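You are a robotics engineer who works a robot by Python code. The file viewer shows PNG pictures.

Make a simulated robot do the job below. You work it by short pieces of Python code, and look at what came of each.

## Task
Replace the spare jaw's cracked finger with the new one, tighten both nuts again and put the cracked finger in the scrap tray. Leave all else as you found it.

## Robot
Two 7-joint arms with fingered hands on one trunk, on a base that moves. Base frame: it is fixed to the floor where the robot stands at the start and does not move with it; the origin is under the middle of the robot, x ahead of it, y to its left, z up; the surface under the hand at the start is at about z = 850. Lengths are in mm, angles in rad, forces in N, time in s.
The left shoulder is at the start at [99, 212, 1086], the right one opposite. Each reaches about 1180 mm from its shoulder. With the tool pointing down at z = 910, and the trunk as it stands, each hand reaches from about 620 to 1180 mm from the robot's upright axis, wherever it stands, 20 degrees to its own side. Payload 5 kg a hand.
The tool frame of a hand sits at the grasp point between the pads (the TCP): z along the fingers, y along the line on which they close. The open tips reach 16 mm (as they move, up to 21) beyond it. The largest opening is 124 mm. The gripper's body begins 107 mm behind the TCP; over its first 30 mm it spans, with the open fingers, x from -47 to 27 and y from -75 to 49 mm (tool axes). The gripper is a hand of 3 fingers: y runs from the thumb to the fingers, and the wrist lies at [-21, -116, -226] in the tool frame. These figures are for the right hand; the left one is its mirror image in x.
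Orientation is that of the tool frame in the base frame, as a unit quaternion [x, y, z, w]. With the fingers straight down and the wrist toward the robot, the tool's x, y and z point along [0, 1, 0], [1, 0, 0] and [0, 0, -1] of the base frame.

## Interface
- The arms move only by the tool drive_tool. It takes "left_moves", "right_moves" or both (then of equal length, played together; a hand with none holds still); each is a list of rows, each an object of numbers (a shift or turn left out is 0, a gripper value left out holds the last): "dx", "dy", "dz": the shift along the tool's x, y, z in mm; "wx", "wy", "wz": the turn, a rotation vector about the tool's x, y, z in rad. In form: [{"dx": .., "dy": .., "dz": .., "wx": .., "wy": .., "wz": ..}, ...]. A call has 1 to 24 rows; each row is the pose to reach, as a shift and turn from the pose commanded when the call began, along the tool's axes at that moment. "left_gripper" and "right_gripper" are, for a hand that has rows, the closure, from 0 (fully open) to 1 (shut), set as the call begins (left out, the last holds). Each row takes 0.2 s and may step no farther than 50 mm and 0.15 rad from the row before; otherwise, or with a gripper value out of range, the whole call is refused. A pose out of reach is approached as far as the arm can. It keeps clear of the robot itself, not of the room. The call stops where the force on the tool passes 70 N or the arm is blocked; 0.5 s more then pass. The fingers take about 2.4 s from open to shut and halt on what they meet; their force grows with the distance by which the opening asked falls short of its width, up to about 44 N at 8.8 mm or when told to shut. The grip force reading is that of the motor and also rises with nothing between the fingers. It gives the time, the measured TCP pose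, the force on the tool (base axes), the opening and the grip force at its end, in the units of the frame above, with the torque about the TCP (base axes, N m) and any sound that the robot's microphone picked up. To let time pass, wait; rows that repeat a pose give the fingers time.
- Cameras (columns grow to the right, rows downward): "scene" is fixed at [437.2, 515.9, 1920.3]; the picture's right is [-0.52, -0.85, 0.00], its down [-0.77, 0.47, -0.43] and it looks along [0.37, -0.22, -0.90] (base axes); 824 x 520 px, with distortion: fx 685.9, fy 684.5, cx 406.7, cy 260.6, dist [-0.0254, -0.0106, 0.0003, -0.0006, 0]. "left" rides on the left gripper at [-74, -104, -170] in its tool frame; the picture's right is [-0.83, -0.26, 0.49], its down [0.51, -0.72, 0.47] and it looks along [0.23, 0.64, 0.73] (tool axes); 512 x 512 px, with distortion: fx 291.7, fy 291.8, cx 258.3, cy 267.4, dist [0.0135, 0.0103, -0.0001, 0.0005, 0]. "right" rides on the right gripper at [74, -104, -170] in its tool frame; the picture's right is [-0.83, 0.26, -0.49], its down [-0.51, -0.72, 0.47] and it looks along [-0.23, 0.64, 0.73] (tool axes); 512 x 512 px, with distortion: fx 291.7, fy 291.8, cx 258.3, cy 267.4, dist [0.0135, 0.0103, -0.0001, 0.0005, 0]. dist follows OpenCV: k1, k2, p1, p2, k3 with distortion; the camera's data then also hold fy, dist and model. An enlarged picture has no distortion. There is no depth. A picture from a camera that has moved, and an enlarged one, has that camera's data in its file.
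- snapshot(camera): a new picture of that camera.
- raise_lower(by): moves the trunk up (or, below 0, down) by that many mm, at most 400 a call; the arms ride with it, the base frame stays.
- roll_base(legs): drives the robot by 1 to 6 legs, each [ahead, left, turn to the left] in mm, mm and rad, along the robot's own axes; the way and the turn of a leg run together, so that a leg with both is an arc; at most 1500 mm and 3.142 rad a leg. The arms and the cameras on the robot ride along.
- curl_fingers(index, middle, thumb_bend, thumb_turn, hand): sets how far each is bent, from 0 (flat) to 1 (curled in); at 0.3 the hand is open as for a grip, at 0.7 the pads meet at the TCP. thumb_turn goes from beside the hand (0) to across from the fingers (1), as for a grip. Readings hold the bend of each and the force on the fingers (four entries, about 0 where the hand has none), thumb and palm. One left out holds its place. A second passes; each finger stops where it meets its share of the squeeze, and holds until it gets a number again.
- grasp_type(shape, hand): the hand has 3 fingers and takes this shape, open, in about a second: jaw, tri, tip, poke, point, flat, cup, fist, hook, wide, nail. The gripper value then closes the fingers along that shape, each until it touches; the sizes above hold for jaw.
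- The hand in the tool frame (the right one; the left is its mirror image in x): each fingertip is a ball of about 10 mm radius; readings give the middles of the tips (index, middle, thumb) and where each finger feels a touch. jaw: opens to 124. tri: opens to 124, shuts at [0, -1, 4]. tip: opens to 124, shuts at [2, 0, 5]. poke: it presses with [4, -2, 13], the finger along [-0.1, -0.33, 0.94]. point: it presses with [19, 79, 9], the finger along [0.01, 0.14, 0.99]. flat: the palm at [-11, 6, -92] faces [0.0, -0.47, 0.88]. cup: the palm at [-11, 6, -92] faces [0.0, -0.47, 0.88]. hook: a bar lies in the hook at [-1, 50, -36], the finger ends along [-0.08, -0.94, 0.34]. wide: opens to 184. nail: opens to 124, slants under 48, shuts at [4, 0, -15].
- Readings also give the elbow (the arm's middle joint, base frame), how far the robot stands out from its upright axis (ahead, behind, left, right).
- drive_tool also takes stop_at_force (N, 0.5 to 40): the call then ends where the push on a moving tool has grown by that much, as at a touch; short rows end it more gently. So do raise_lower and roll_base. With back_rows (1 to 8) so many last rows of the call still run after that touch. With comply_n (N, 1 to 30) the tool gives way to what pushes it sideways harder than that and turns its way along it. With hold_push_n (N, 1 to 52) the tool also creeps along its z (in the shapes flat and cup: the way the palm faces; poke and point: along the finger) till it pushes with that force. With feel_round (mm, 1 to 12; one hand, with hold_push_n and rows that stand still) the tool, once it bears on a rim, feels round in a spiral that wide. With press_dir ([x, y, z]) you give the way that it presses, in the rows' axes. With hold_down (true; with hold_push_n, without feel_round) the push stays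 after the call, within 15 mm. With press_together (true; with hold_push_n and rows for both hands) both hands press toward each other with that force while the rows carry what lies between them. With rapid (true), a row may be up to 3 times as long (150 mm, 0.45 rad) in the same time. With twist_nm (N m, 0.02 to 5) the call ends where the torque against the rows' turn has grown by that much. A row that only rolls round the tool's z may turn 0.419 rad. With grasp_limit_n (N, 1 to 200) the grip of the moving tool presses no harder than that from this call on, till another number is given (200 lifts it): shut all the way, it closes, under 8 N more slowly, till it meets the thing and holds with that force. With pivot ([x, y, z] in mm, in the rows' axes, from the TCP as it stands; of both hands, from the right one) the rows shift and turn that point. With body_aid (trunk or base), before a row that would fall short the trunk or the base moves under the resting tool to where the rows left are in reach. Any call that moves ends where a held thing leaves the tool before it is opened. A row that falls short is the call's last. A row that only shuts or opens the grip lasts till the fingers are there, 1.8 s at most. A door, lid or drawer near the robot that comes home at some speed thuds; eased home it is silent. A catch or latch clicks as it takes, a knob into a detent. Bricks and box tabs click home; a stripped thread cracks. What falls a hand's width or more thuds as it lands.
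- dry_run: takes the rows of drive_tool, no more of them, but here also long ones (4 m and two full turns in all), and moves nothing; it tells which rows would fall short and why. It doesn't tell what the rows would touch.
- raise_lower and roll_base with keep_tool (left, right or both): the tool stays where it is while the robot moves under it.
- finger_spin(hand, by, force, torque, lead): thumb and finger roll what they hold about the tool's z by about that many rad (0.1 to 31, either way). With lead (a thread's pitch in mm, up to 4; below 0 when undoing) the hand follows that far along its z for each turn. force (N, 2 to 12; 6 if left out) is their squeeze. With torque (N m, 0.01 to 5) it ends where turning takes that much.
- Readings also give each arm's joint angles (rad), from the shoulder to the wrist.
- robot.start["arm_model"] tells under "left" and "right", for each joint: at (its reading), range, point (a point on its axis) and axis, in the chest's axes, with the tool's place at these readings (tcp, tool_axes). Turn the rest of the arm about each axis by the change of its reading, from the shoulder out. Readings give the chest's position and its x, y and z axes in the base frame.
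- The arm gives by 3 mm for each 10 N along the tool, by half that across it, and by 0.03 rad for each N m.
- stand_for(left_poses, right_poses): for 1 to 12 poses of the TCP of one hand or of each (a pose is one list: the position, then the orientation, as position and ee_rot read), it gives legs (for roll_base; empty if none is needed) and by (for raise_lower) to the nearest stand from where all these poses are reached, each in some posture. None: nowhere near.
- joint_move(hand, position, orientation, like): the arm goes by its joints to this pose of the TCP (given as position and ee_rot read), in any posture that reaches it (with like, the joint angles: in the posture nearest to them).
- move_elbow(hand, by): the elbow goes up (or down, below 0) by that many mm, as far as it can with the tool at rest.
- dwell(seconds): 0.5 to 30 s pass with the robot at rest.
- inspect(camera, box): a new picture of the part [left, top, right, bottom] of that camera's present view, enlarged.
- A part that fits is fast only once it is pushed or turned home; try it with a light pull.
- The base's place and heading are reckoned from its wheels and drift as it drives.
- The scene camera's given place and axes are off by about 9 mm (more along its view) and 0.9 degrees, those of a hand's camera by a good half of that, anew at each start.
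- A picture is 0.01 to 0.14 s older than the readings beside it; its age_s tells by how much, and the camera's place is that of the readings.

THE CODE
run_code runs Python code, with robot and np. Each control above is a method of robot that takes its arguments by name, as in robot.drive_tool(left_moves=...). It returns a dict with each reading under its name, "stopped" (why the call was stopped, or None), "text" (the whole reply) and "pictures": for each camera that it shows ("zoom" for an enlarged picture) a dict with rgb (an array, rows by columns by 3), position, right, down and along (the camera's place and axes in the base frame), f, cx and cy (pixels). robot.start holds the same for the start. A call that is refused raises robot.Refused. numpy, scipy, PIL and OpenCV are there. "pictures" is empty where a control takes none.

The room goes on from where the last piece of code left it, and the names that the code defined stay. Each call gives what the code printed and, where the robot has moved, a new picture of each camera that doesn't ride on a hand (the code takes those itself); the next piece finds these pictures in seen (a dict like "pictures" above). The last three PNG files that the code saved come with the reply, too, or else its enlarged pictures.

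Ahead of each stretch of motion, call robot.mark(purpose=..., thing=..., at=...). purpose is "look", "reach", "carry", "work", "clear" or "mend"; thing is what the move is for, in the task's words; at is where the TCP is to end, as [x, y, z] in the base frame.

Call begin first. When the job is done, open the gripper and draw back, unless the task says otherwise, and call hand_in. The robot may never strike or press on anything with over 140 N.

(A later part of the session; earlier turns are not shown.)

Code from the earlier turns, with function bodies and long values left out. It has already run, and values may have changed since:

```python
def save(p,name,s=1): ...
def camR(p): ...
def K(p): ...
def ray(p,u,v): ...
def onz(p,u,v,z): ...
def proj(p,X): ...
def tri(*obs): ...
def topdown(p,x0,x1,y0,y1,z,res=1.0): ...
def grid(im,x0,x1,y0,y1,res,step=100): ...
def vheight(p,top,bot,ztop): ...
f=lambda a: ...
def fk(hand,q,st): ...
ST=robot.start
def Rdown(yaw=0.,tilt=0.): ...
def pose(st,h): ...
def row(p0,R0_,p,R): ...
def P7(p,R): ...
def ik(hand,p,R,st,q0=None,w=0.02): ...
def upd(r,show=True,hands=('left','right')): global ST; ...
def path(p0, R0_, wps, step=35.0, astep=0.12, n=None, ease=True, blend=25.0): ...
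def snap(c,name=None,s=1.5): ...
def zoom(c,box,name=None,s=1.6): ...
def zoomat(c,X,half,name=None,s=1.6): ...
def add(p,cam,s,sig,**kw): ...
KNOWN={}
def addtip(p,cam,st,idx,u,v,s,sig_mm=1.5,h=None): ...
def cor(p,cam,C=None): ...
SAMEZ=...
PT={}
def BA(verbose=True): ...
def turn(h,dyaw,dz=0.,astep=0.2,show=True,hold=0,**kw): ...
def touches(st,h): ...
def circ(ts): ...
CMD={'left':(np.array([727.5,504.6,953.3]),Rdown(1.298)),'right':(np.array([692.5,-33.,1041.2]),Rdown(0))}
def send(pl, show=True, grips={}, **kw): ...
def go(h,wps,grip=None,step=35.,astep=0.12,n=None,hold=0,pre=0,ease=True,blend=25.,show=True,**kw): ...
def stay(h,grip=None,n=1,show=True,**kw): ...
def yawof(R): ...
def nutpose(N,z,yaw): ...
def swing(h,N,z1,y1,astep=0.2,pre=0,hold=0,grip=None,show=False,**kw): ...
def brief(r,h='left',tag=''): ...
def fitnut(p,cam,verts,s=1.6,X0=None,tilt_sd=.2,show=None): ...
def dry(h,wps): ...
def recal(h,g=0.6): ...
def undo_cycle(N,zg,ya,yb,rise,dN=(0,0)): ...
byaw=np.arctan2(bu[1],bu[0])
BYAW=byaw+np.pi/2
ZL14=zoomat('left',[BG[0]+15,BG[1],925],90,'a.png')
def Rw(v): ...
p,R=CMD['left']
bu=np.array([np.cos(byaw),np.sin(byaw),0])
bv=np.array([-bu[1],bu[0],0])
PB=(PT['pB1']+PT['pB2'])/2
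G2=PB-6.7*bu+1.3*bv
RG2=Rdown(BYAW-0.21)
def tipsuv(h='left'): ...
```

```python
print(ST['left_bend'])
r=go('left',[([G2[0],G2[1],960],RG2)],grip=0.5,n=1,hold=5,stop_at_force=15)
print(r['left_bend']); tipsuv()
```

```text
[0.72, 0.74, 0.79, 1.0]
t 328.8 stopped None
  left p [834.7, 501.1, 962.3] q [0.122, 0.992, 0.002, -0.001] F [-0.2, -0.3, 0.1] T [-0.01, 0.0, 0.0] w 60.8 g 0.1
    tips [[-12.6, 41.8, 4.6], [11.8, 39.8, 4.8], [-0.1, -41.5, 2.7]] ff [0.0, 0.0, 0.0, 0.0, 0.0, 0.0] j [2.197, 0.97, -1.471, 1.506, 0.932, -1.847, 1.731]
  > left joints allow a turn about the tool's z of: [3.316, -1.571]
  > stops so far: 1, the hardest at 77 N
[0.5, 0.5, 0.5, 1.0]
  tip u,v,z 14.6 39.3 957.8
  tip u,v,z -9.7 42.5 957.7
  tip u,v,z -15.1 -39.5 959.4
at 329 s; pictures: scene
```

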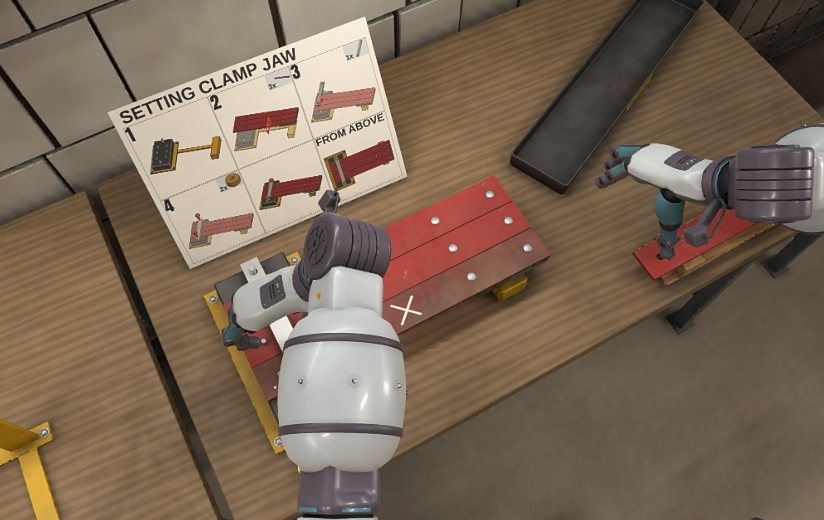

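```python
CMD['left']=(CMD['left'][0]+[0,0,1.5],CMD['left'][1])
r=go('left',[([G2[0],G2[1],951],RG2)],grip=0.71,n=2,pre=2,hold=2,stop_at_force=8)
tipsuv(); ST12=ST
ZL21=zoomat('left',[*PB[:2],925],65,'a.png')
```

```text
t 330.9 stopped None
  left p [835.2, 500.4, 952.5] q [0.122, 0.992, 0.002, -0.001] F [-0.1, 0.3, -0.5] T [-0.01, 0.01, -0.02] w 36.7 g 0.0
    tips [[-13.2, 28.4, 5.1], [12.1, 28.3, 5.0], [0.4, -28.6, 2.9]] ff [0.0, 0.1, 0.1, 0.0, 0.1, 0.0] j [2.182, 0.972, -1.471, 1.51, 0.927, -1.838, 1.74]
  > left joints allow a turn about the tool's z of: [3.316, -1.745]
  > stops so far: 1, the hardest at 77 N
  tip u,v,z 12.9 25.4 947.5
  tip u,v,z -11.8 30.6 947.6
  tip u,v,z -12.4 -27.5 949.5
at 331 s; pictures: scene, a.png
```

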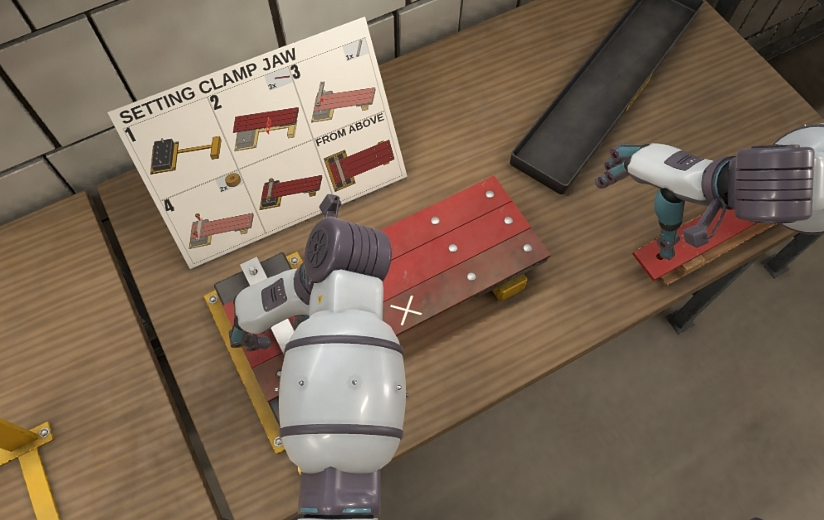

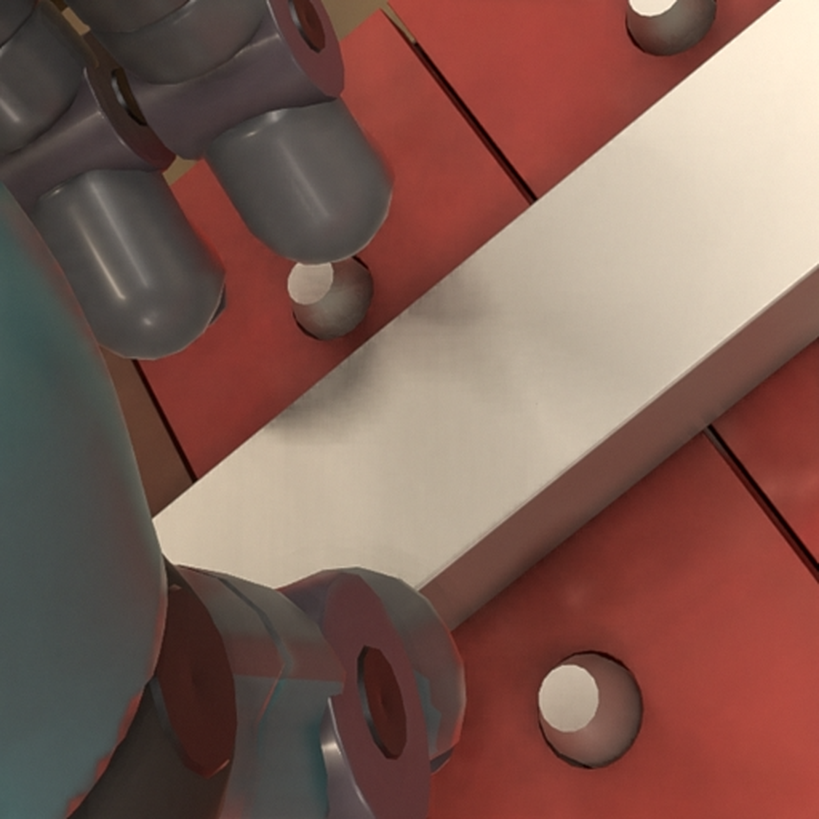

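```python
RG2b=RG2@Rw([-0.025,0,0])
r=go('left',[([G2[0]-0.3,G2[1]+0.5,931.8],RG2b)],step=6,hold=1,stop_at_force=14); tipsuv()
ZL22=zoomat('left',[*PB[:2],925],65,'a.png')
```

```text
t 332.4 stopped None
  left p [834.2, 500.7, 934.1] q [0.121, 0.993, 0.012, -0.001] F [1.0, 0.3, 4.3] T [-0.17, 0.0, 0.01] w 37.1 g 0.1
    tips [[-13.2, 28.4, 5.1], [12.1, 28.3, 5.0], [0.1, -28.4, 3.1]] ff [0.0, 0.1, 0.0, 0.0, 4.4, 0.0] j [2.157, 0.972, -1.475, 1.52, 0.904, -1.827, 1.758]
  > left_touch: [-, -, [-5.7, -32.3, 16.1]]
  > left joints allow a turn about the tool's z of: [3.491, -1.745]
  > stops so far: 1, the hardest at 77 N
  tip u,v,z 11.9 25.8 929.6
  tip u,v,z -12.9 31.0 929.8
  tip u,v,z -13.0 -27.0 930.3
at 332 s; pictures: scene, a.png
```

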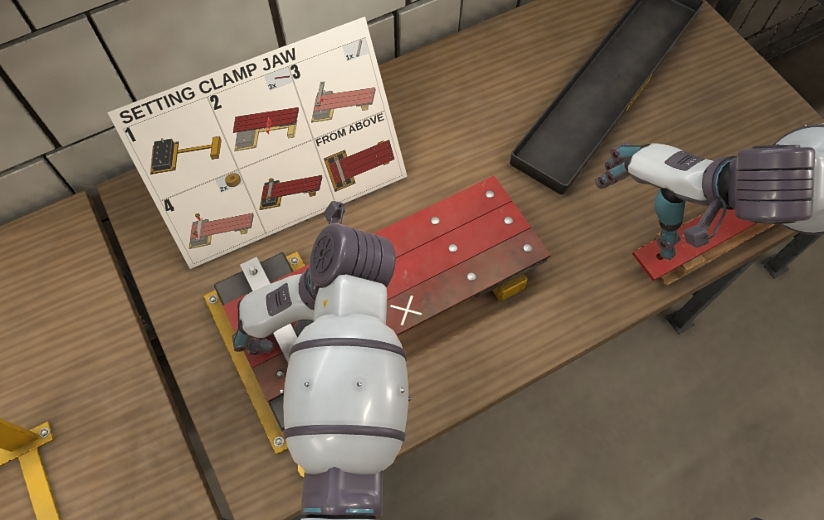

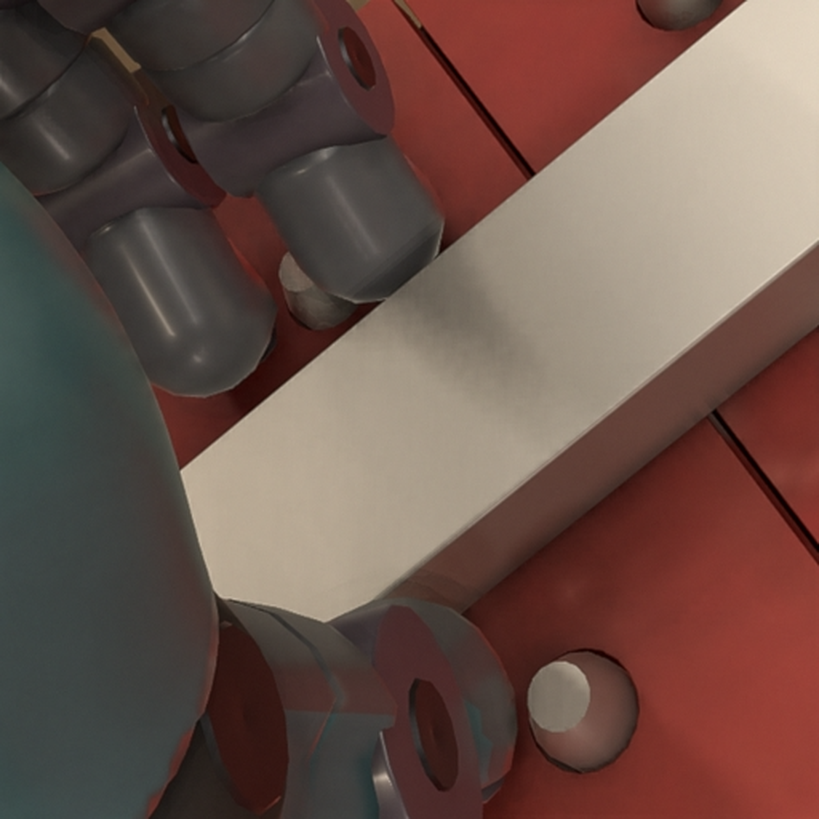

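```python
p,R=CMD['left']
r=go('left',[(p+[0,0,-1.0],R@Rw([0.01,0,0]))],grip=1.0,n=1,hold=4,grasp_limit_n=30); tipsuv()
ZL23=zoom('left',[230,200,512,420],'a.png')
robot.mark(purpose='carry',thing='clamp bar',at=[660,300,868])
p,R=CMD['left']
r=go('left',[(p+[0,0,11],R)],n=4,ease=False,hold=2); tipsuv()
ZL24=zoom('left',[230,200,512,420],'b.png'); ZL25=zoomat('left',[*PB[:2],930],65,'c.png')
```

```text
t 333.7 stopped None
  left p [833.5, 500.9, 934.5] q [0.12, 0.993, 0.006, 0.001] F [-1.4, -1.8, 5.8] T [-0.23, -0.03, 0.08] w 25.8 g 29.7
    tips [[-11.6, 23.3, 5.2], [12.9, 18.1, 3.9], [0.3, -24.9, 3.5]] ff [12.8, 10.3, 0.0, 0.0, 30.2, 0.0] j [2.154, 0.976, -1.47, 1.518, 0.911, -1.82, 1.759]
  > left_touch: [[-13.6, 17.2, 5.3], [11.4, 10.7, 4.7], [0.5, -19.6, 6.6]]
  > left joints allow a turn about the tool's z of: [3.491, -1.745]
  > stops so far: 1, the hardest at 77 N
  tip u,v,z 8.5 21.3 929.6
  tip u,v,z -16.6 21.3 930.8
  tip u,v,z -13.1 -23.4 930.7
t 335.0 stopped None
  left p [834.2, 500.8, 938.3] q [0.12, 0.993, 0.009, 0.0] F [0.3, -0.5, -9.0] T [0.02, 0.02, 0.09] w 22.5 g 30.2
    tips [[-11.6, 23.3, 5.2], [11.8, 17.4, 4.5], [-1.0, -23.8, 2.5]] ff [13.1, 12.1, 0.1, 0.0, 26.6, 0.0] j [2.157, 0.974, -1.466, 1.52, 0.906, -1.834, 1.754]
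  > left_touch: [[-13.4, 17.1, 5.5], [11.0, 10.6, 4.0], [1.0, -17.4, 4.3]]
  > left joints allow a turn about the tool's z of: [3.491, -1.745]
  > stops so far: 1, the hardest at 77 N
  tip u,v,z 9.2 21.3 933.5
  tip u,v,z -14.9 20.3 934.1
  tip u,v,z -10.9 -22.7 935.4
at 335 s; pictures: scene, a.png, b.png, c.png
```

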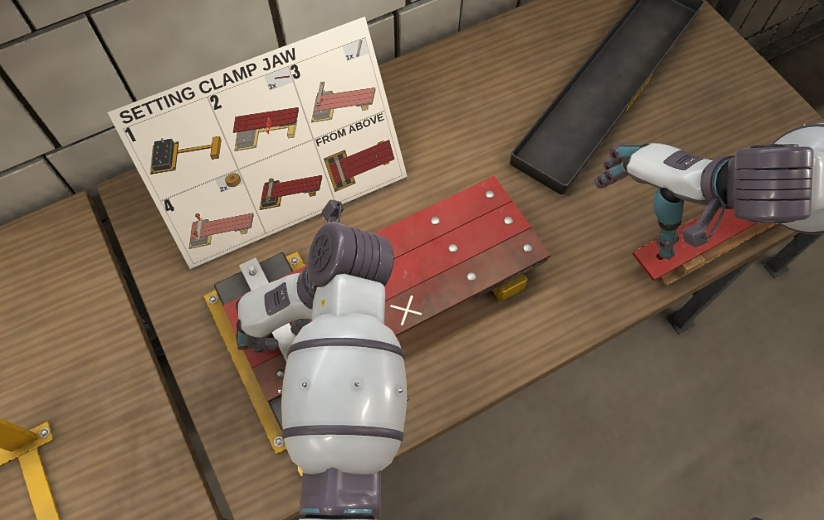

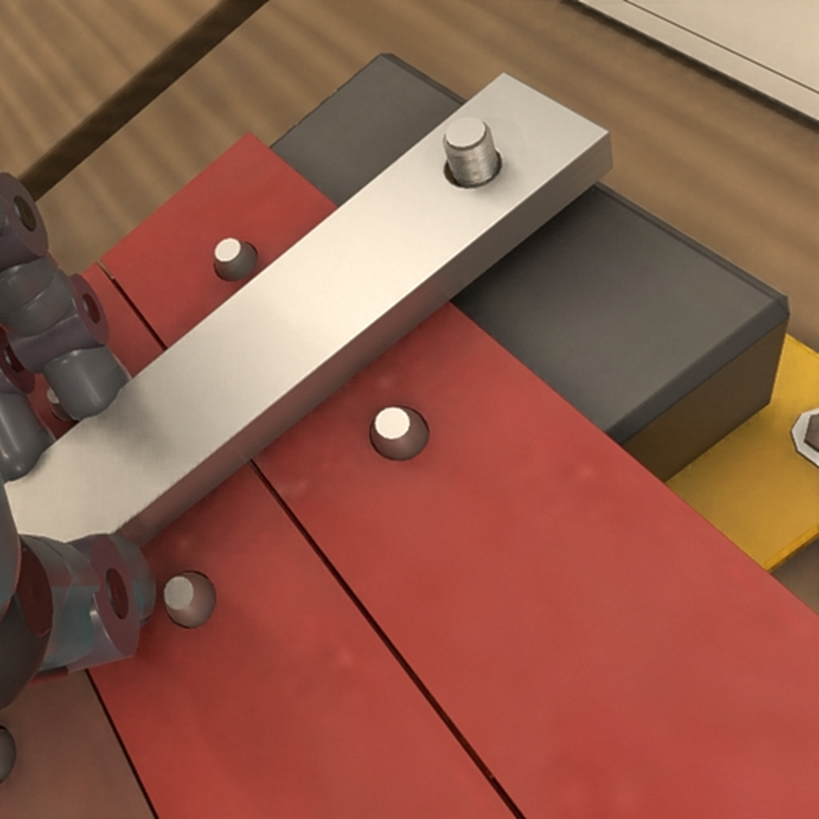

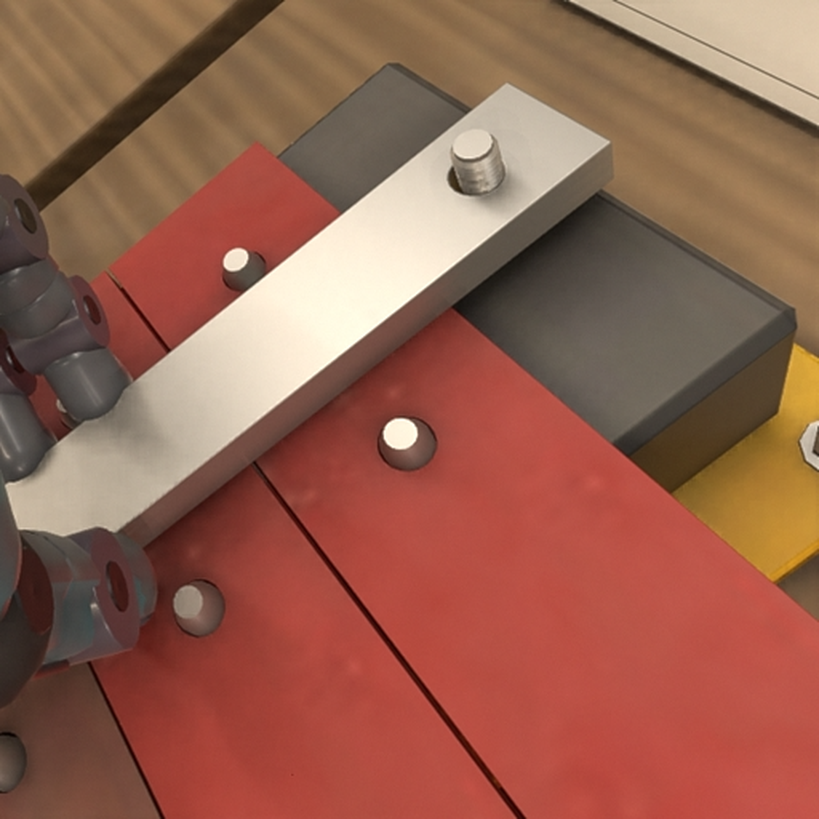

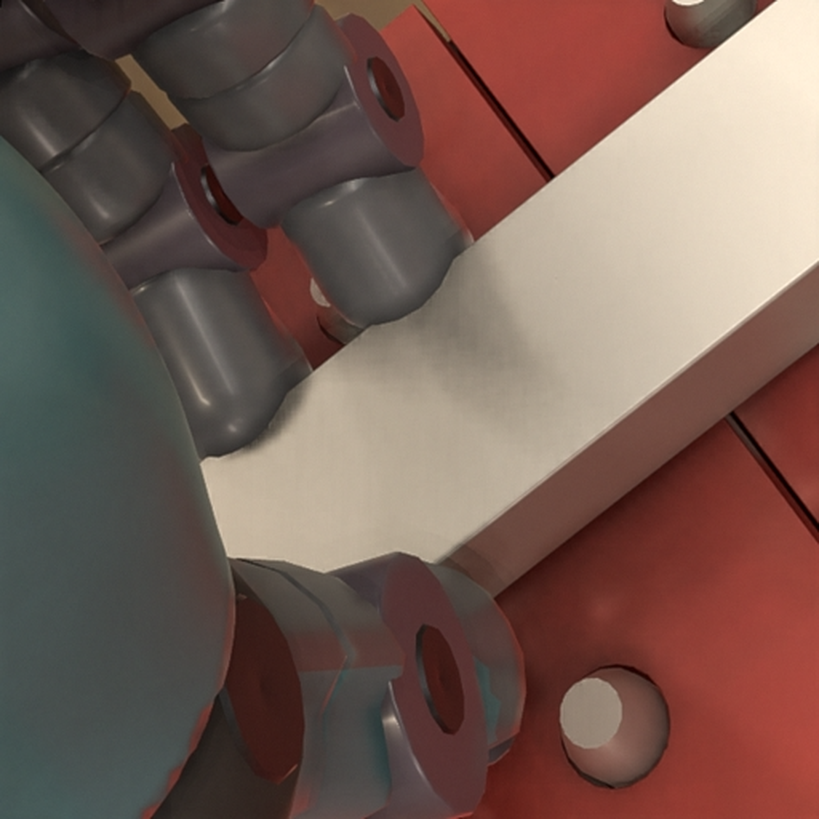

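```python
p,R=CMD['left']
r=go('left',[(p+[0,0,10],Rw([0,-0.025,0])@R)],n=5,ease=False,hold=2,stop_at_force=10); tipsuv()
ZL26=zoom('left',[230,200,512,420],'a.png'); ZL27=zoomat('left',[*PB[:2],940],65,'b.png')
```

```text
t 336.6 stopped None
  left p [836.0, 501.7, 948.3] q [0.119, 0.993, 0.011, 0.012] F [-0.3, -1.0, -7.7] T [-0.01, 0.03, 0.11] w 22.4 g 30.2
    tips [[-11.6, 23.3, 5.2], [11.8, 17.4, 4.5], [-1.0, -23.8, 2.5]] ff [13.4, 12.2, 0.1, 0.0, 26.5, 0.0] j [2.171, 0.981, -1.471, 1.532, 0.904, -1.826, 1.77]
  > left_touch: [[-14.6, 16.7, 4.7], [11.6, 11.0, 4.5], [1.2, -16.4, 3.3]]
  > left joints allow a turn about the tool's z of: [3.491, -1.745]
  > stops so far: 1, the hardest at 77 N
  tip u,v,z 11.0 22.3 943.9
  tip u,v,z -13.1 21.3 944.0
  tip u,v,z -9.0 -21.7 945.2
at 337 s; pictures: scene, a.png, b.png
```

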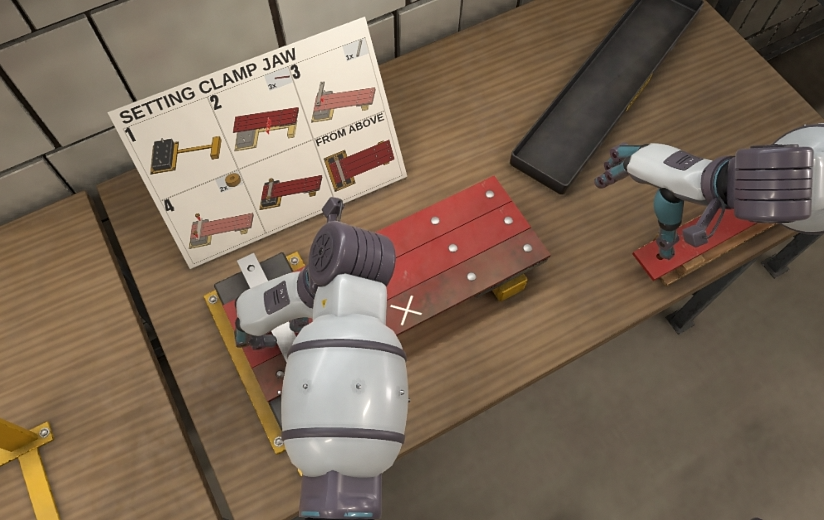

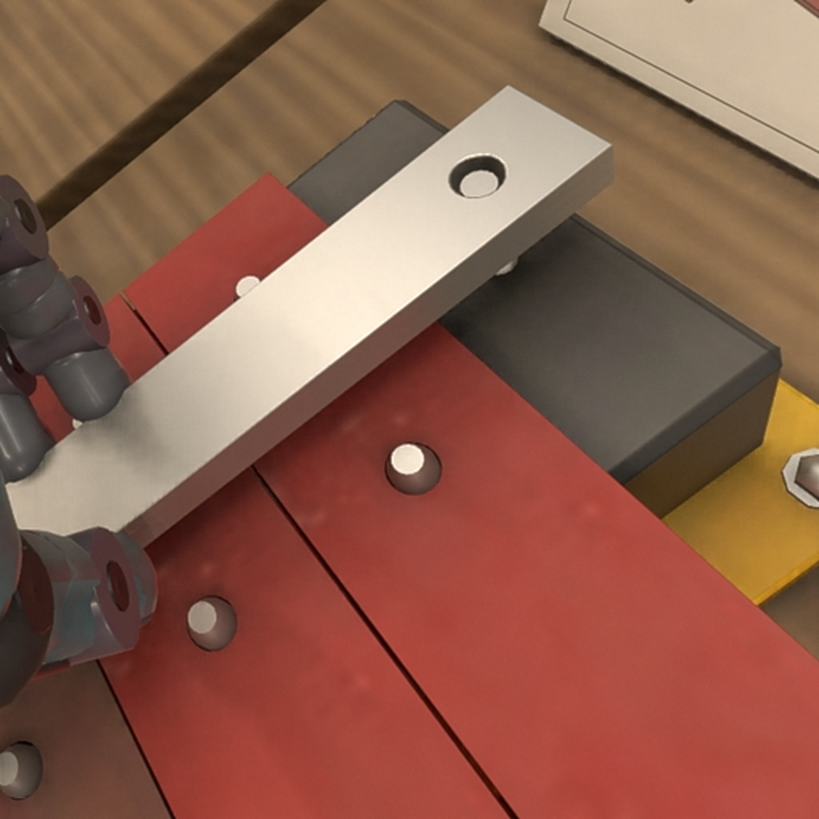

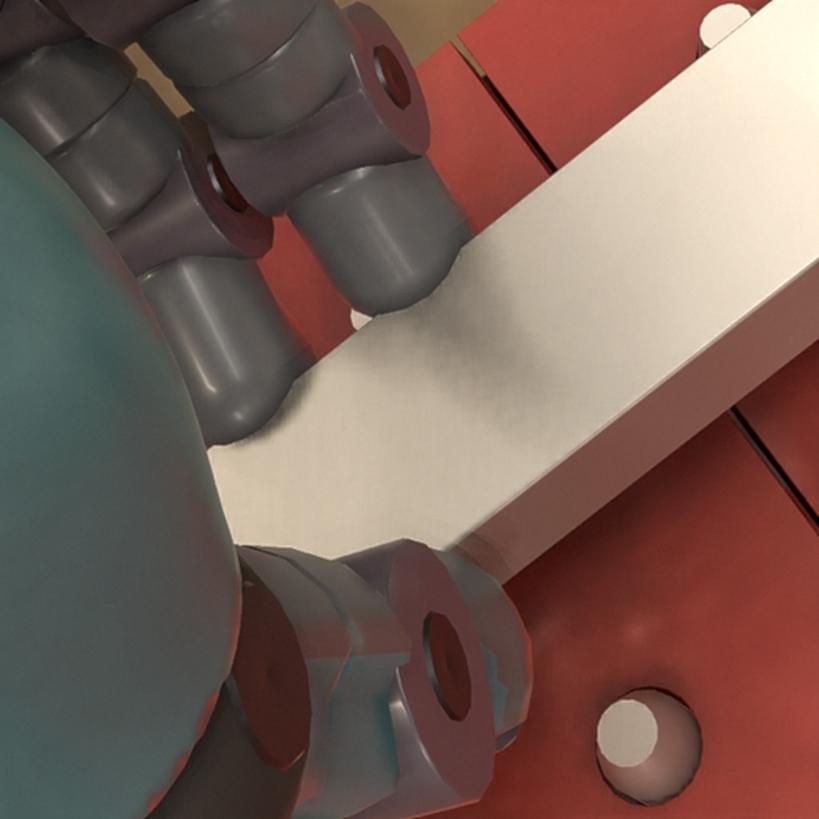

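```python
p,R=CMD['left']
r=go('left',[(p+[-0.5,0,4],Rw([0,0,0.045])@R),(p+[-0.5,0,20],Rw([0,0,0.06])@R)],step=3,astep=0.03,ease=False,hold=2,blend=0); tipsuv()
ZL28=zoom('left',[230,200,512,420],'a.png'); ZL29=zoomat('left',[*PB[:2],960],65,'b.png')
```

```text
t 338.6 stopped None
  left p [835.0, 499.8, 971.3] q [0.094, 0.996, 0.009, 0.009] F [0.7, 0.8, -9.0] T [0.02, 0.01, -0.03] w 21.7 g 29.8
    tips [[-11.7, 22.6, 5.0], [12.4, 19.6, 5.2], [1.0, -23.9, 3.8]] ff [12.5, 14.5, 0.0, 0.0, 27.1, 0.0] j [2.19, 0.963, -1.452, 1.506, 0.915, -1.885, 1.78]
  > left_touch: [[-13.2, 15.7, 5.3], [10.7, 12.1, 5.3], [2.3, -17.1, 4.2]]
  > left joints allow a turn about the tool's z of: [3.491, -1.571]
  > stops so far: 1, the hardest at 77 N
  tip u,v,z 9.0 20.4 966.9
  tip u,v,z -15.3 21.2 966.3
  tip u,v,z -10.7 -23.6 967.0
at 339 s; pictures: scene, a.png, b.png
```

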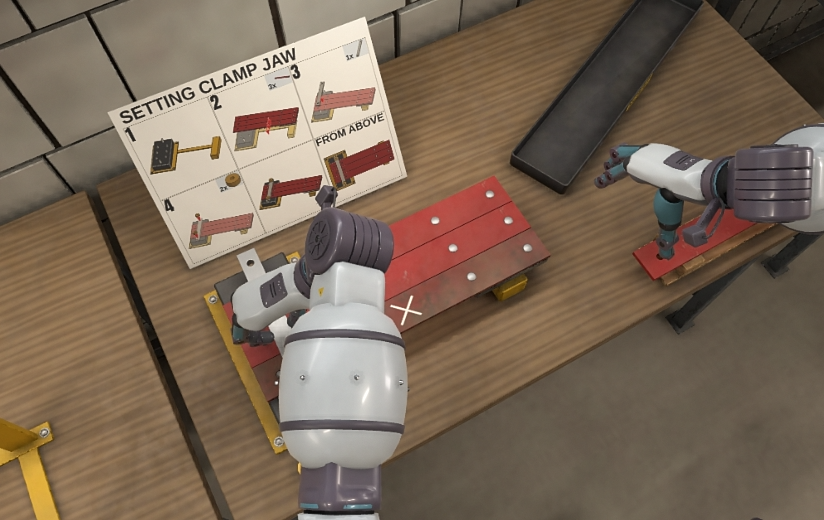

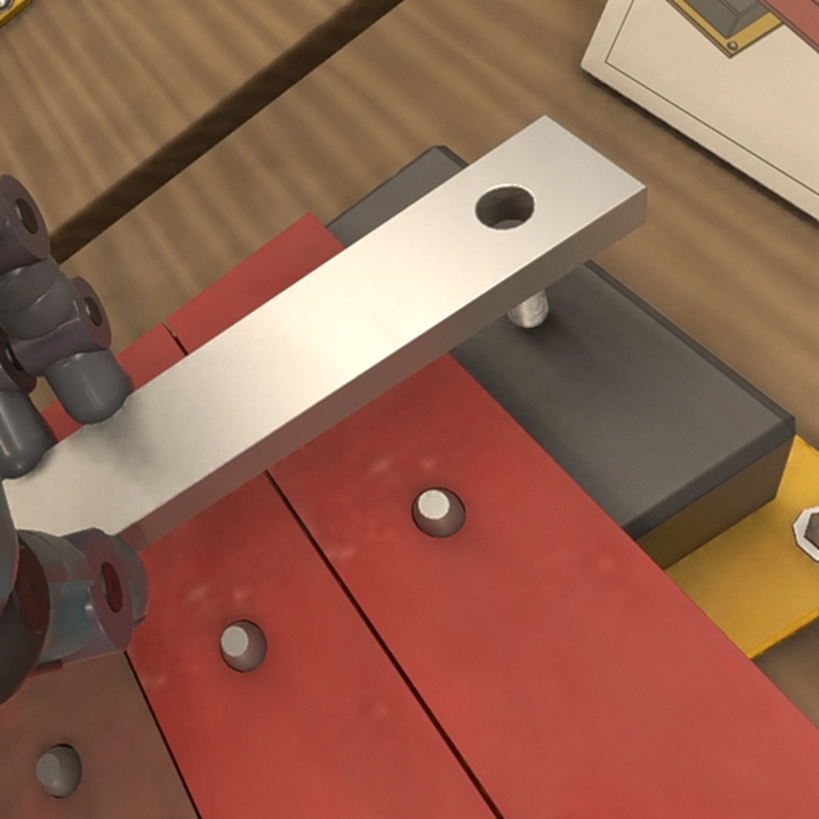

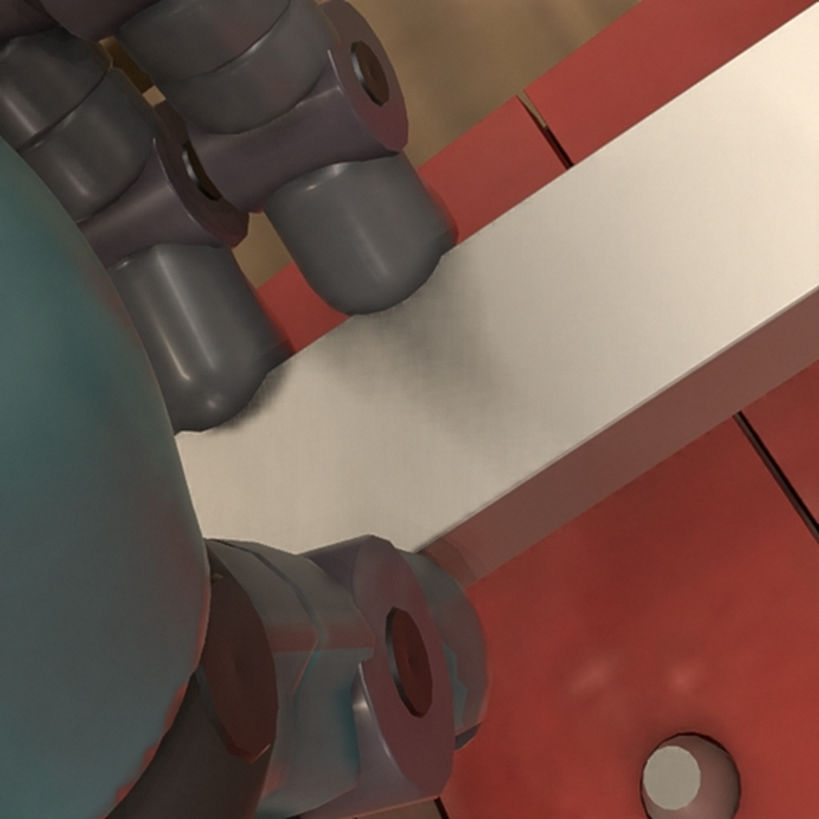

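```python
p,R=CMD['left']; Rb=Rw([0,0,-1.52])@R
robot.mark(purpose='carry',thing='clamp bar',at=[658,285,867])
r=go('left',[(p+[0,-25,9],Rw([0,0,-0.1])@R),([672,305,975],Rb),([660,288,935],Rb),([658,285,886],Rb)],step=22,astep=0.095,blend=25)
ZL30=snap('left','a.png')
```

```text
t 341.0 stopped stopped in row 10 (left hand): the held thing left the tool; the commanded pose is now the measured one
  left p [767.9, 404.5, 981.8] q [0.421, 0.907, 0.008, 0.014] F [0.5, -0.3, 0.1] T [0.01, -0.01, -0.01] w 4.5 g 0.1
    tips [[-12.6, 14.4, 4.8], [12.4, 8.5, 5.0], [0.5, -13.2, 2.8]] ff [0.1, 0.1, 0.1, 0.0, 0.0, 0.0] j [2.162, 1.136, -1.398, 1.92, 0.96, -1.628, 1.421]
  > left joints allow a turn about the tool's z of: [4.014, -1.745]
  > stops so far: 1, the hardest at 77 N
  > stopped in row 10 (left hand): the held thing left the tool; the commanded pose is now the measured one
at 341 s; pictures: scene, a.png
```

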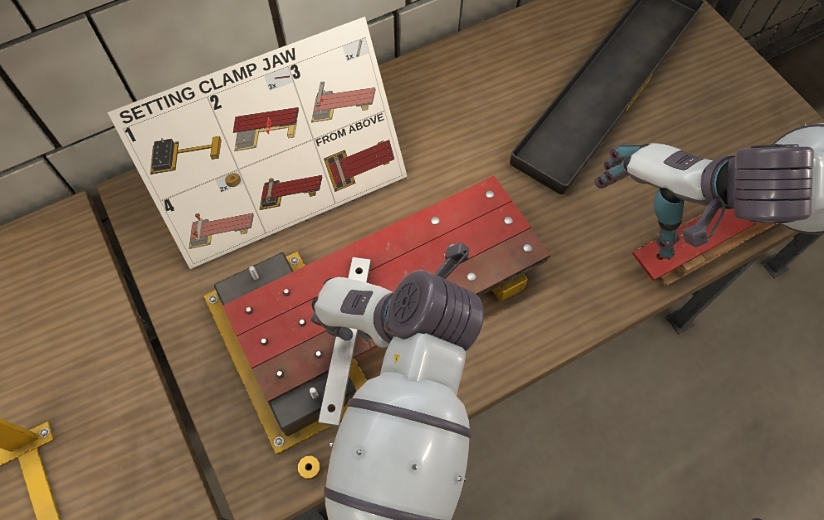

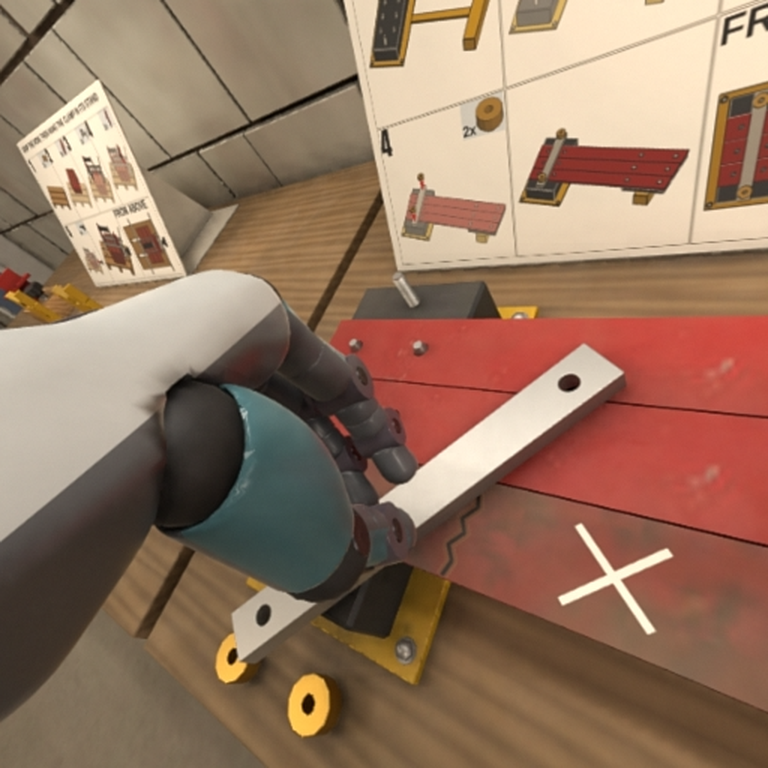

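```python
ZLd=zoom('left',[250,190,470,410],'a.png'); ZLe=zoom('left',[130,370,290,500],'b.png'); ZSd=zoom('scene',[215,240,415,440],'c.png'); STd=ST
# creep estimate: bar edge position at fixed image spots in same-box zooms
def edgepos(p,a,b,s=1.6):
    from scipy.ndimage import map_coordinates
    a=np.array(a)/s; b=np.array(b)/s; t=np.linspace(0,1,200); P=a+(b-a)*t[:,None]
    g=p['rgb'][...,2].astype(float); d=(b-a)/np.linalg.norm(b-a); n_=np.array([-d[1],d[0]])
    v=np.mean([map_coordinates(g,[(P+k*n_)[:,1],(P+k*n_)[:,0]],order=1) for k in(-1,0,1)],0)
    gr=np.abs(np.gradient(v)); i=gr.argmax(); w=gr[max(0,i-8):i+9]; return round(float((t[max(0,i-8):i+9]@w)/w.sum()*np.linalg.norm(b-a)*s),1)
for nm,p in(('23',ZL23),('24',ZL24),('26',ZL26),('28',ZL28)):
    print(nm,edgepos(p,(140,350),(170,390)),edgepos(p,(150,480),(170,510)),edgepos(p,(300,200),(340,260)))
```

```text
23 16.2 17.9 30.1
24 19.9 19.8 36.9
26 20.9 20.6 38.6
28 30.6 26.8 65.3
at 341 s; pictures: a.png, b.png, c.png
```

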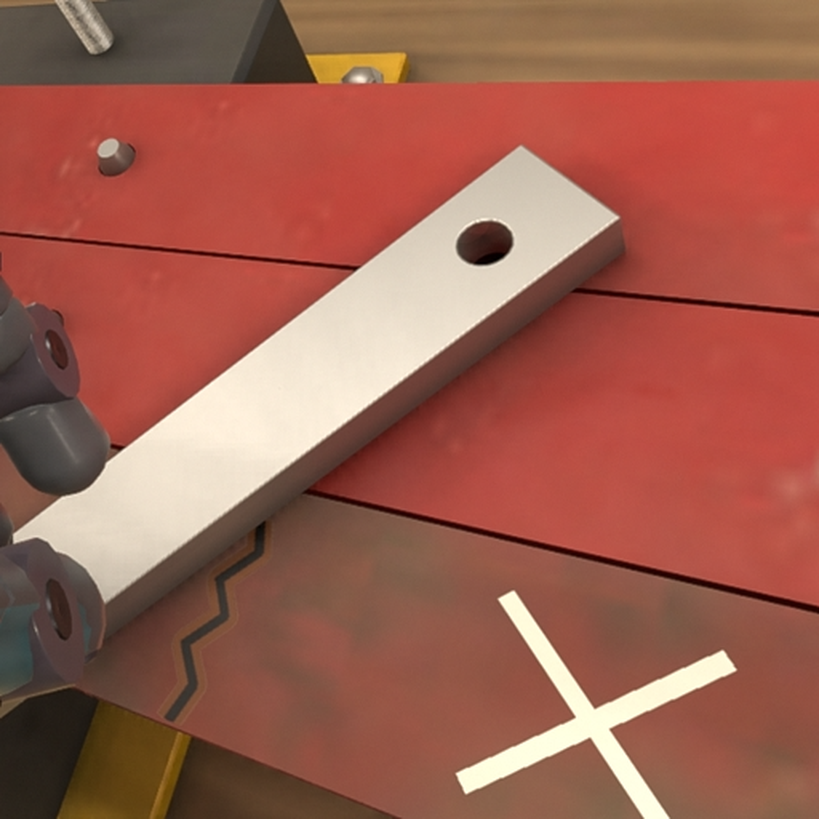

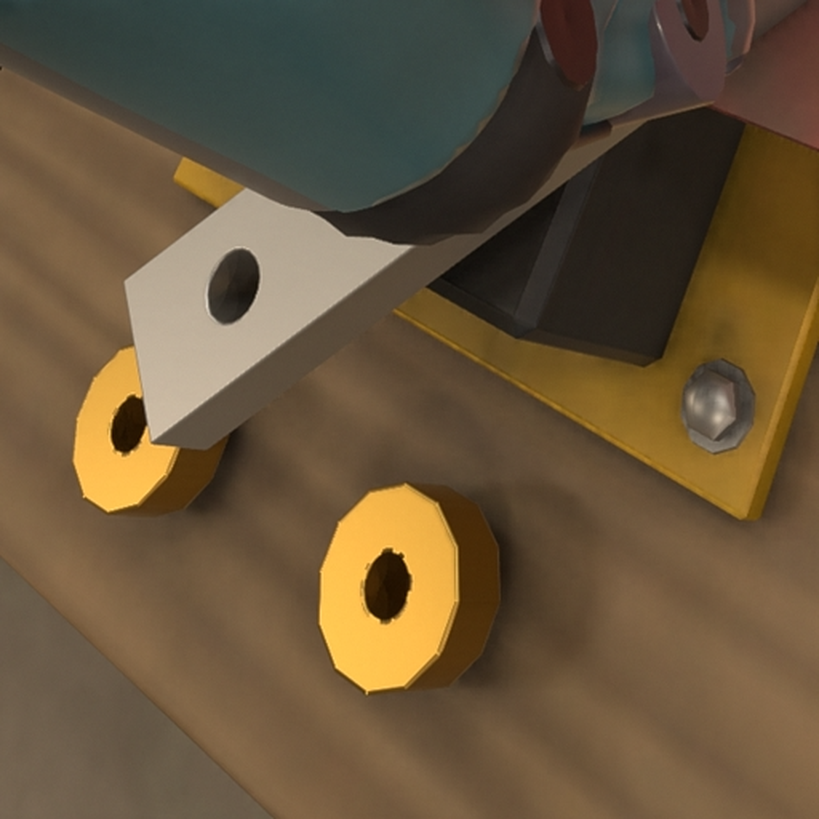

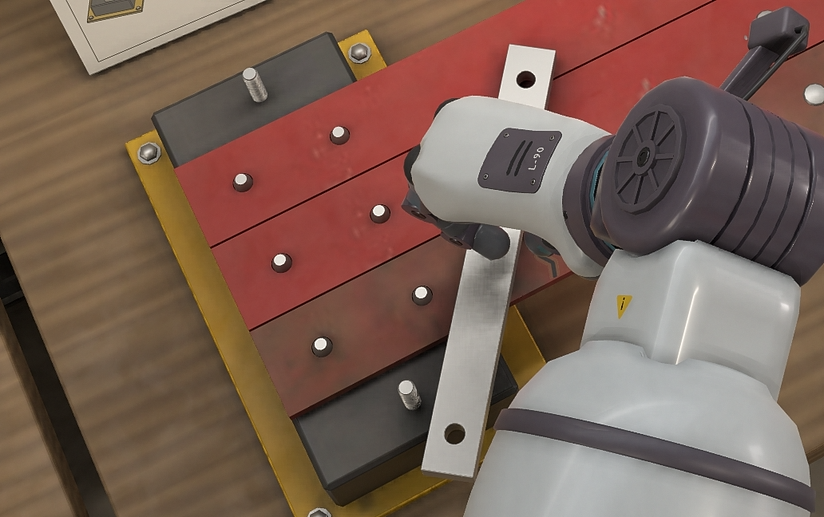

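```python
KNOWN['cAB']=(np.array([873,564.4,917.9]),np.array([50,50,.5]))
add(ZLd,'left',1.6,2,hA=(485,241),pA2=(108.5,149),cross=(594,727))
add(ZLe,'left',1.6,2,hB=(233,286),nut2=(387,585),boltNR=(718,406))
add(ZSd,'scene',1,1.2,hA=(525,79),hB=(455,433),studF=(249.5,73),studN=(406,387),pC1=(321,343.5),pC2=(421.5,292),pA2=(338.5,131.5))
add(ZL21,'left',1.6,3,pB1=(310,283),pB2=(568,698))
add(ZL14,'left',1.6,2.5,pC1=(152,421),pB1=(416,272),pA1=(712,105),pB2=(561,614))
SAMEZ.append(['hA','hB','barNR']); KNOWN['nut2']=(np.array([653.5,479.7,872.5]),np.array([5,5,1.]))
BA(False)
for k in('hA','hB','nut2','studN','studF','barNR','cC','cBC','pC1','pC2','pB1','pB2','pA1','pA2','cross','tC','tA','rC1','rC2','nw1','nw2'): print(k,PT[k])
hc=(PT['hA']+PT['hB'])/2; hu=PT['hA']-PT['hB']; print(hc,np.linalg.norm(hu),np.arctan2(hu[1],hu[0]))
```

```text
hA [867.38 350.3  931.75]
hB [694.85 492.06 931.85]
nut2 [652.83 480.88 872.54]
studN [729.49 502.97 942.98]
studF [952.79 495.3  942.99]
barNR [706.22 489.24 931.65]
cC [756.07 568.03 917.79]
cBC [814.02 566.09 917.83]
pC1 [783.51 533.71 923.82]
pC2 [780.96 469.08 923.88]
pB1 [842.15 531.59 923.8 ]
pB2 [839.88 467.05 923.73]
pA1 [900.98 529.61 923.81]
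pA2 [898.63 465.08 923.88]
cross [774.3  316.23 917.88]
tC [737.67  63.82 917.8 ]
tA [911.76  57.52 917.78]
rC1 [771.94 196.77 917.36]
rC2 [768.16  89.26 917.33]
nw1 [677.3  -68.57 897.03]
nw2 [619.91 -66.28 896.97]
[781.11 421.18 931.8 ] 223.29773521442905 -0.6877986543021701
at 341 s; pictures: none, as the robot has not moved
```

```python
hyaw=np.arctan2(hu[1],hu[0]); RH=Rdown(hyaw+np.pi/2)
robot.mark(purpose='mend',thing='clamp bar',at=[781,421,934])
r=go('left',[([hc[0],hc[1],975],RH),([hc[0],hc[1],954],RH)],grip=0.64,step=12,astep=0.06,blend=10,pre=1)
ZLf=zoomat('left',hc,70,'a.png')
```

```text
t 343.8 stopped None
  left p [781.0, 421.8, 954.1] q [0.335, 0.942, -0.002, 0.0] F [1.1, 0.7, -0.5] T [0.03, 0.01, -0.01] w 42.8 g 0.0
    tips [[-11.5, 32.2, 5.5], [12.4, 32.0, 4.6], [-0.4, -32.7, 3.6]] ff [0.1, 0.0, 0.0, 0.0, 0.0, 0.0] j [2.136, 1.087, -1.422, 1.834, 0.942, -1.705, 1.548]
  > left joints allow a turn about the tool's z of: [4.189, -1.745]
  > stops so far: 1, the hardest at 77 N
at 344 s; pictures: scene, a.png
```

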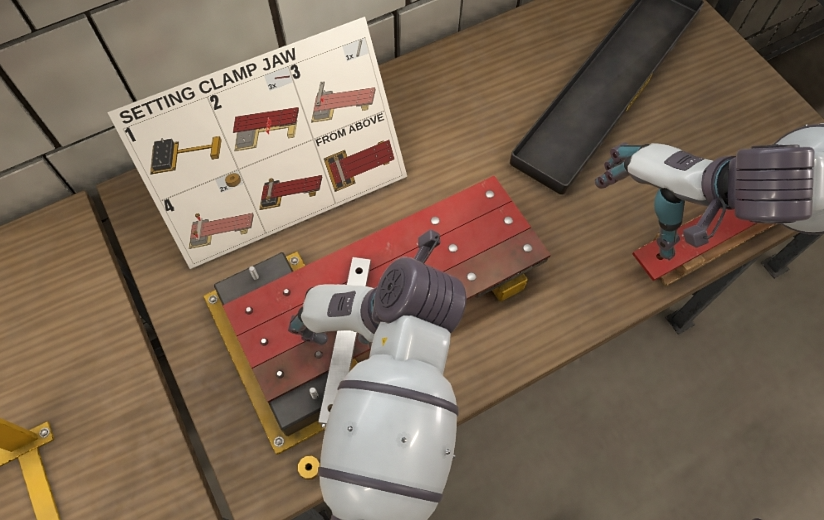

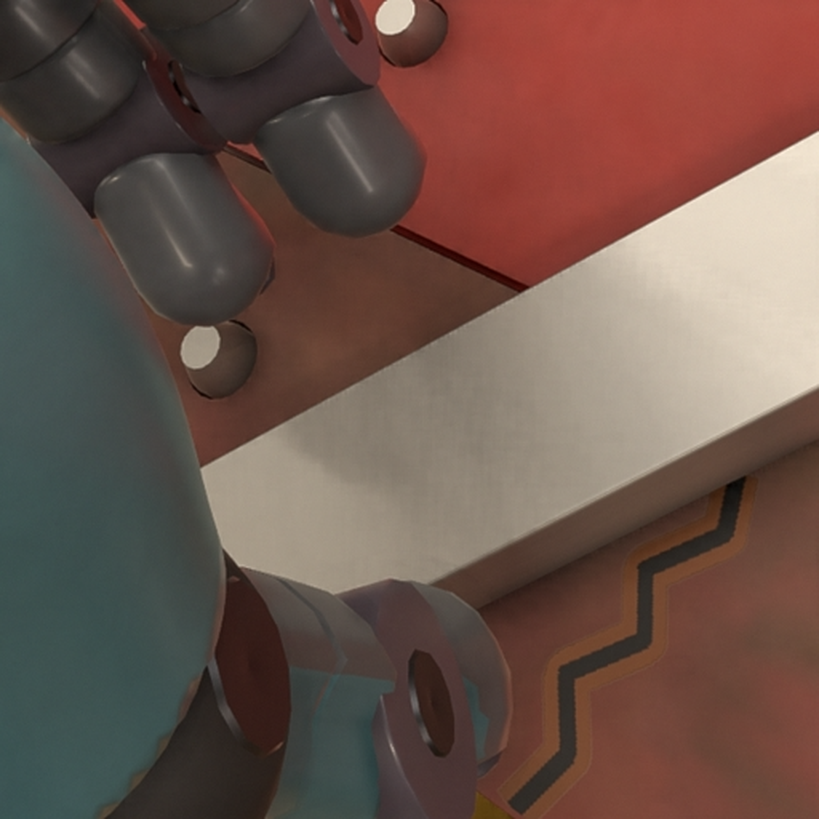

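```python
r=go('left',[([hc[0],hc[1],931.3],RH)],step=7,stop_at_force=14,show=False); brief(r)
r=stay('left',grip=1.0,n=4,grasp_limit_n=24)
p,R=pose(ST,'left'); print([(p+R@np.array(t)).round(1) for t in ST['left_fingertips']])
ZLg=zoom('left',[230,200,512,420],'a.png'); STg=ST
JY=np.arctan2(*(PT['tC']-PT['cC'])[[1,0]])+np.pi/2; print('jaw yaw',JY)
hu_=hu/np.linalg.norm(hu)
TG=PT['pA2']+30*np.array([np.sin(JY),-np.cos(JY),0]); print(TG)
p0,R0c=CMD['left']
RT=Rdown(JY)@Rw([0,0.035,0])
wps=[(p0+[0,0,18],RH),(np.r_[(hc+62*hu_)[:2],950],Rdown(hyaw+np.pi/2-0.1)),([TG[0],TG[1],950],Rdown(JY)),([TG[0],TG[1],939],RT)]
ps=path(p0,R0c,wps,step=16,astep=0.11,blend=14); print(len(ps))
for p,R in ps:
    s_=R.T@(PT['studN']-p); f_=R.T@(PT['studF']-p)
    print(p.round(0),round(yawof(R),2),'clear',round(np.hypot(max(abs(s_[0])-134,0),max(abs(s_[1])-14.6,0))-5,1),round(np.hypot(max(abs(f_[0])-134,0),max(abs(f_[1])-14.6,0))-5,1))
print((RT@np.array([-134,0,0])))
```

```text
t 345.3 stop None p [779.8 421.3 934.4] yaw 0.89 F [0.0, 0.1, 2.8] T [-0.03, 0.0, -0.01] w 43.2 g 0.2 ctr (array([781.55, 418.42]), array([-3.18, -1.13])) j6 -1.682 []
t 346.6 stopped None
  left p [779.7, 420.9, 934.3] q [0.336, 0.942, -0.004, 0.001] F [-0.9, -1.3, 4.5] T [-0.07, 0.08, -0.01] w 25.0 g 23.8
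    tips [[-11.9, 21.2, 5.6], [11.2, 21.2, 5.4], [0.2, -24.3, 4.1]] ff [8.1, 8.1, 0.0, 0.0, 20.6, 0.0] j [2.105, 1.089, -1.424, 1.838, 0.927, -1.682, 1.564]
  > left_touch: [[-11.7, 13.9, 5.1], [12.3, 13.3, 5.3], [-1.1, -18.3, 6.1]]
  > left joints allow a turn about the tool's z of: [4.189, -1.745]
  > stops so far: 1, the hardest at 77 N
[array([802.3, 429.7, 928.6]), array([784.4, 444.4, 928.7]), array([764.2, 402.2, 930.4])]
jaw yaw -0.03648091281702781
[897.54 435.1  923.88]
16
[781. 421. 939.] 0.88 clear 10.8 146.7
[786. 417. 948.] 0.88 clear 10.2 147.2
[795. 409. 950.] 0.85 clear 7.5 148.6
[807. 400. 950.] 0.83 clear 4.2 149.2
[818. 391. 950.] 0.81 clear 3.7 149.1
[829. 386. 950.] 0.78 clear 13.8 145.3
[837. 388. 950.] 0.69 clear 17.8 137.7
[845. 394. 950.] 0.59 clear 24.7 125.8
[854. 401. 950.] 0.49 clear 44.0 112.4
[862. 407. 950.] 0.39 clear 66.4 98.1
[870. 414. 950.] 0.29 clear 89.3 83.1
[878. 420. 950.] 0.19 clear 110.5 68.0
[887. 427. 950.] 0.1 clear 129.5 52.9
[893. 432. 949.] -0.0 clear 144.4 39.7
[898. 435. 944.] -0.04 clear 150.8 33.4
[898. 435. 939.] -0.04 clear 150.8 33.4
[  -4.88 -133.83   -4.69]
at 347 s; pictures: scene, a.png
```

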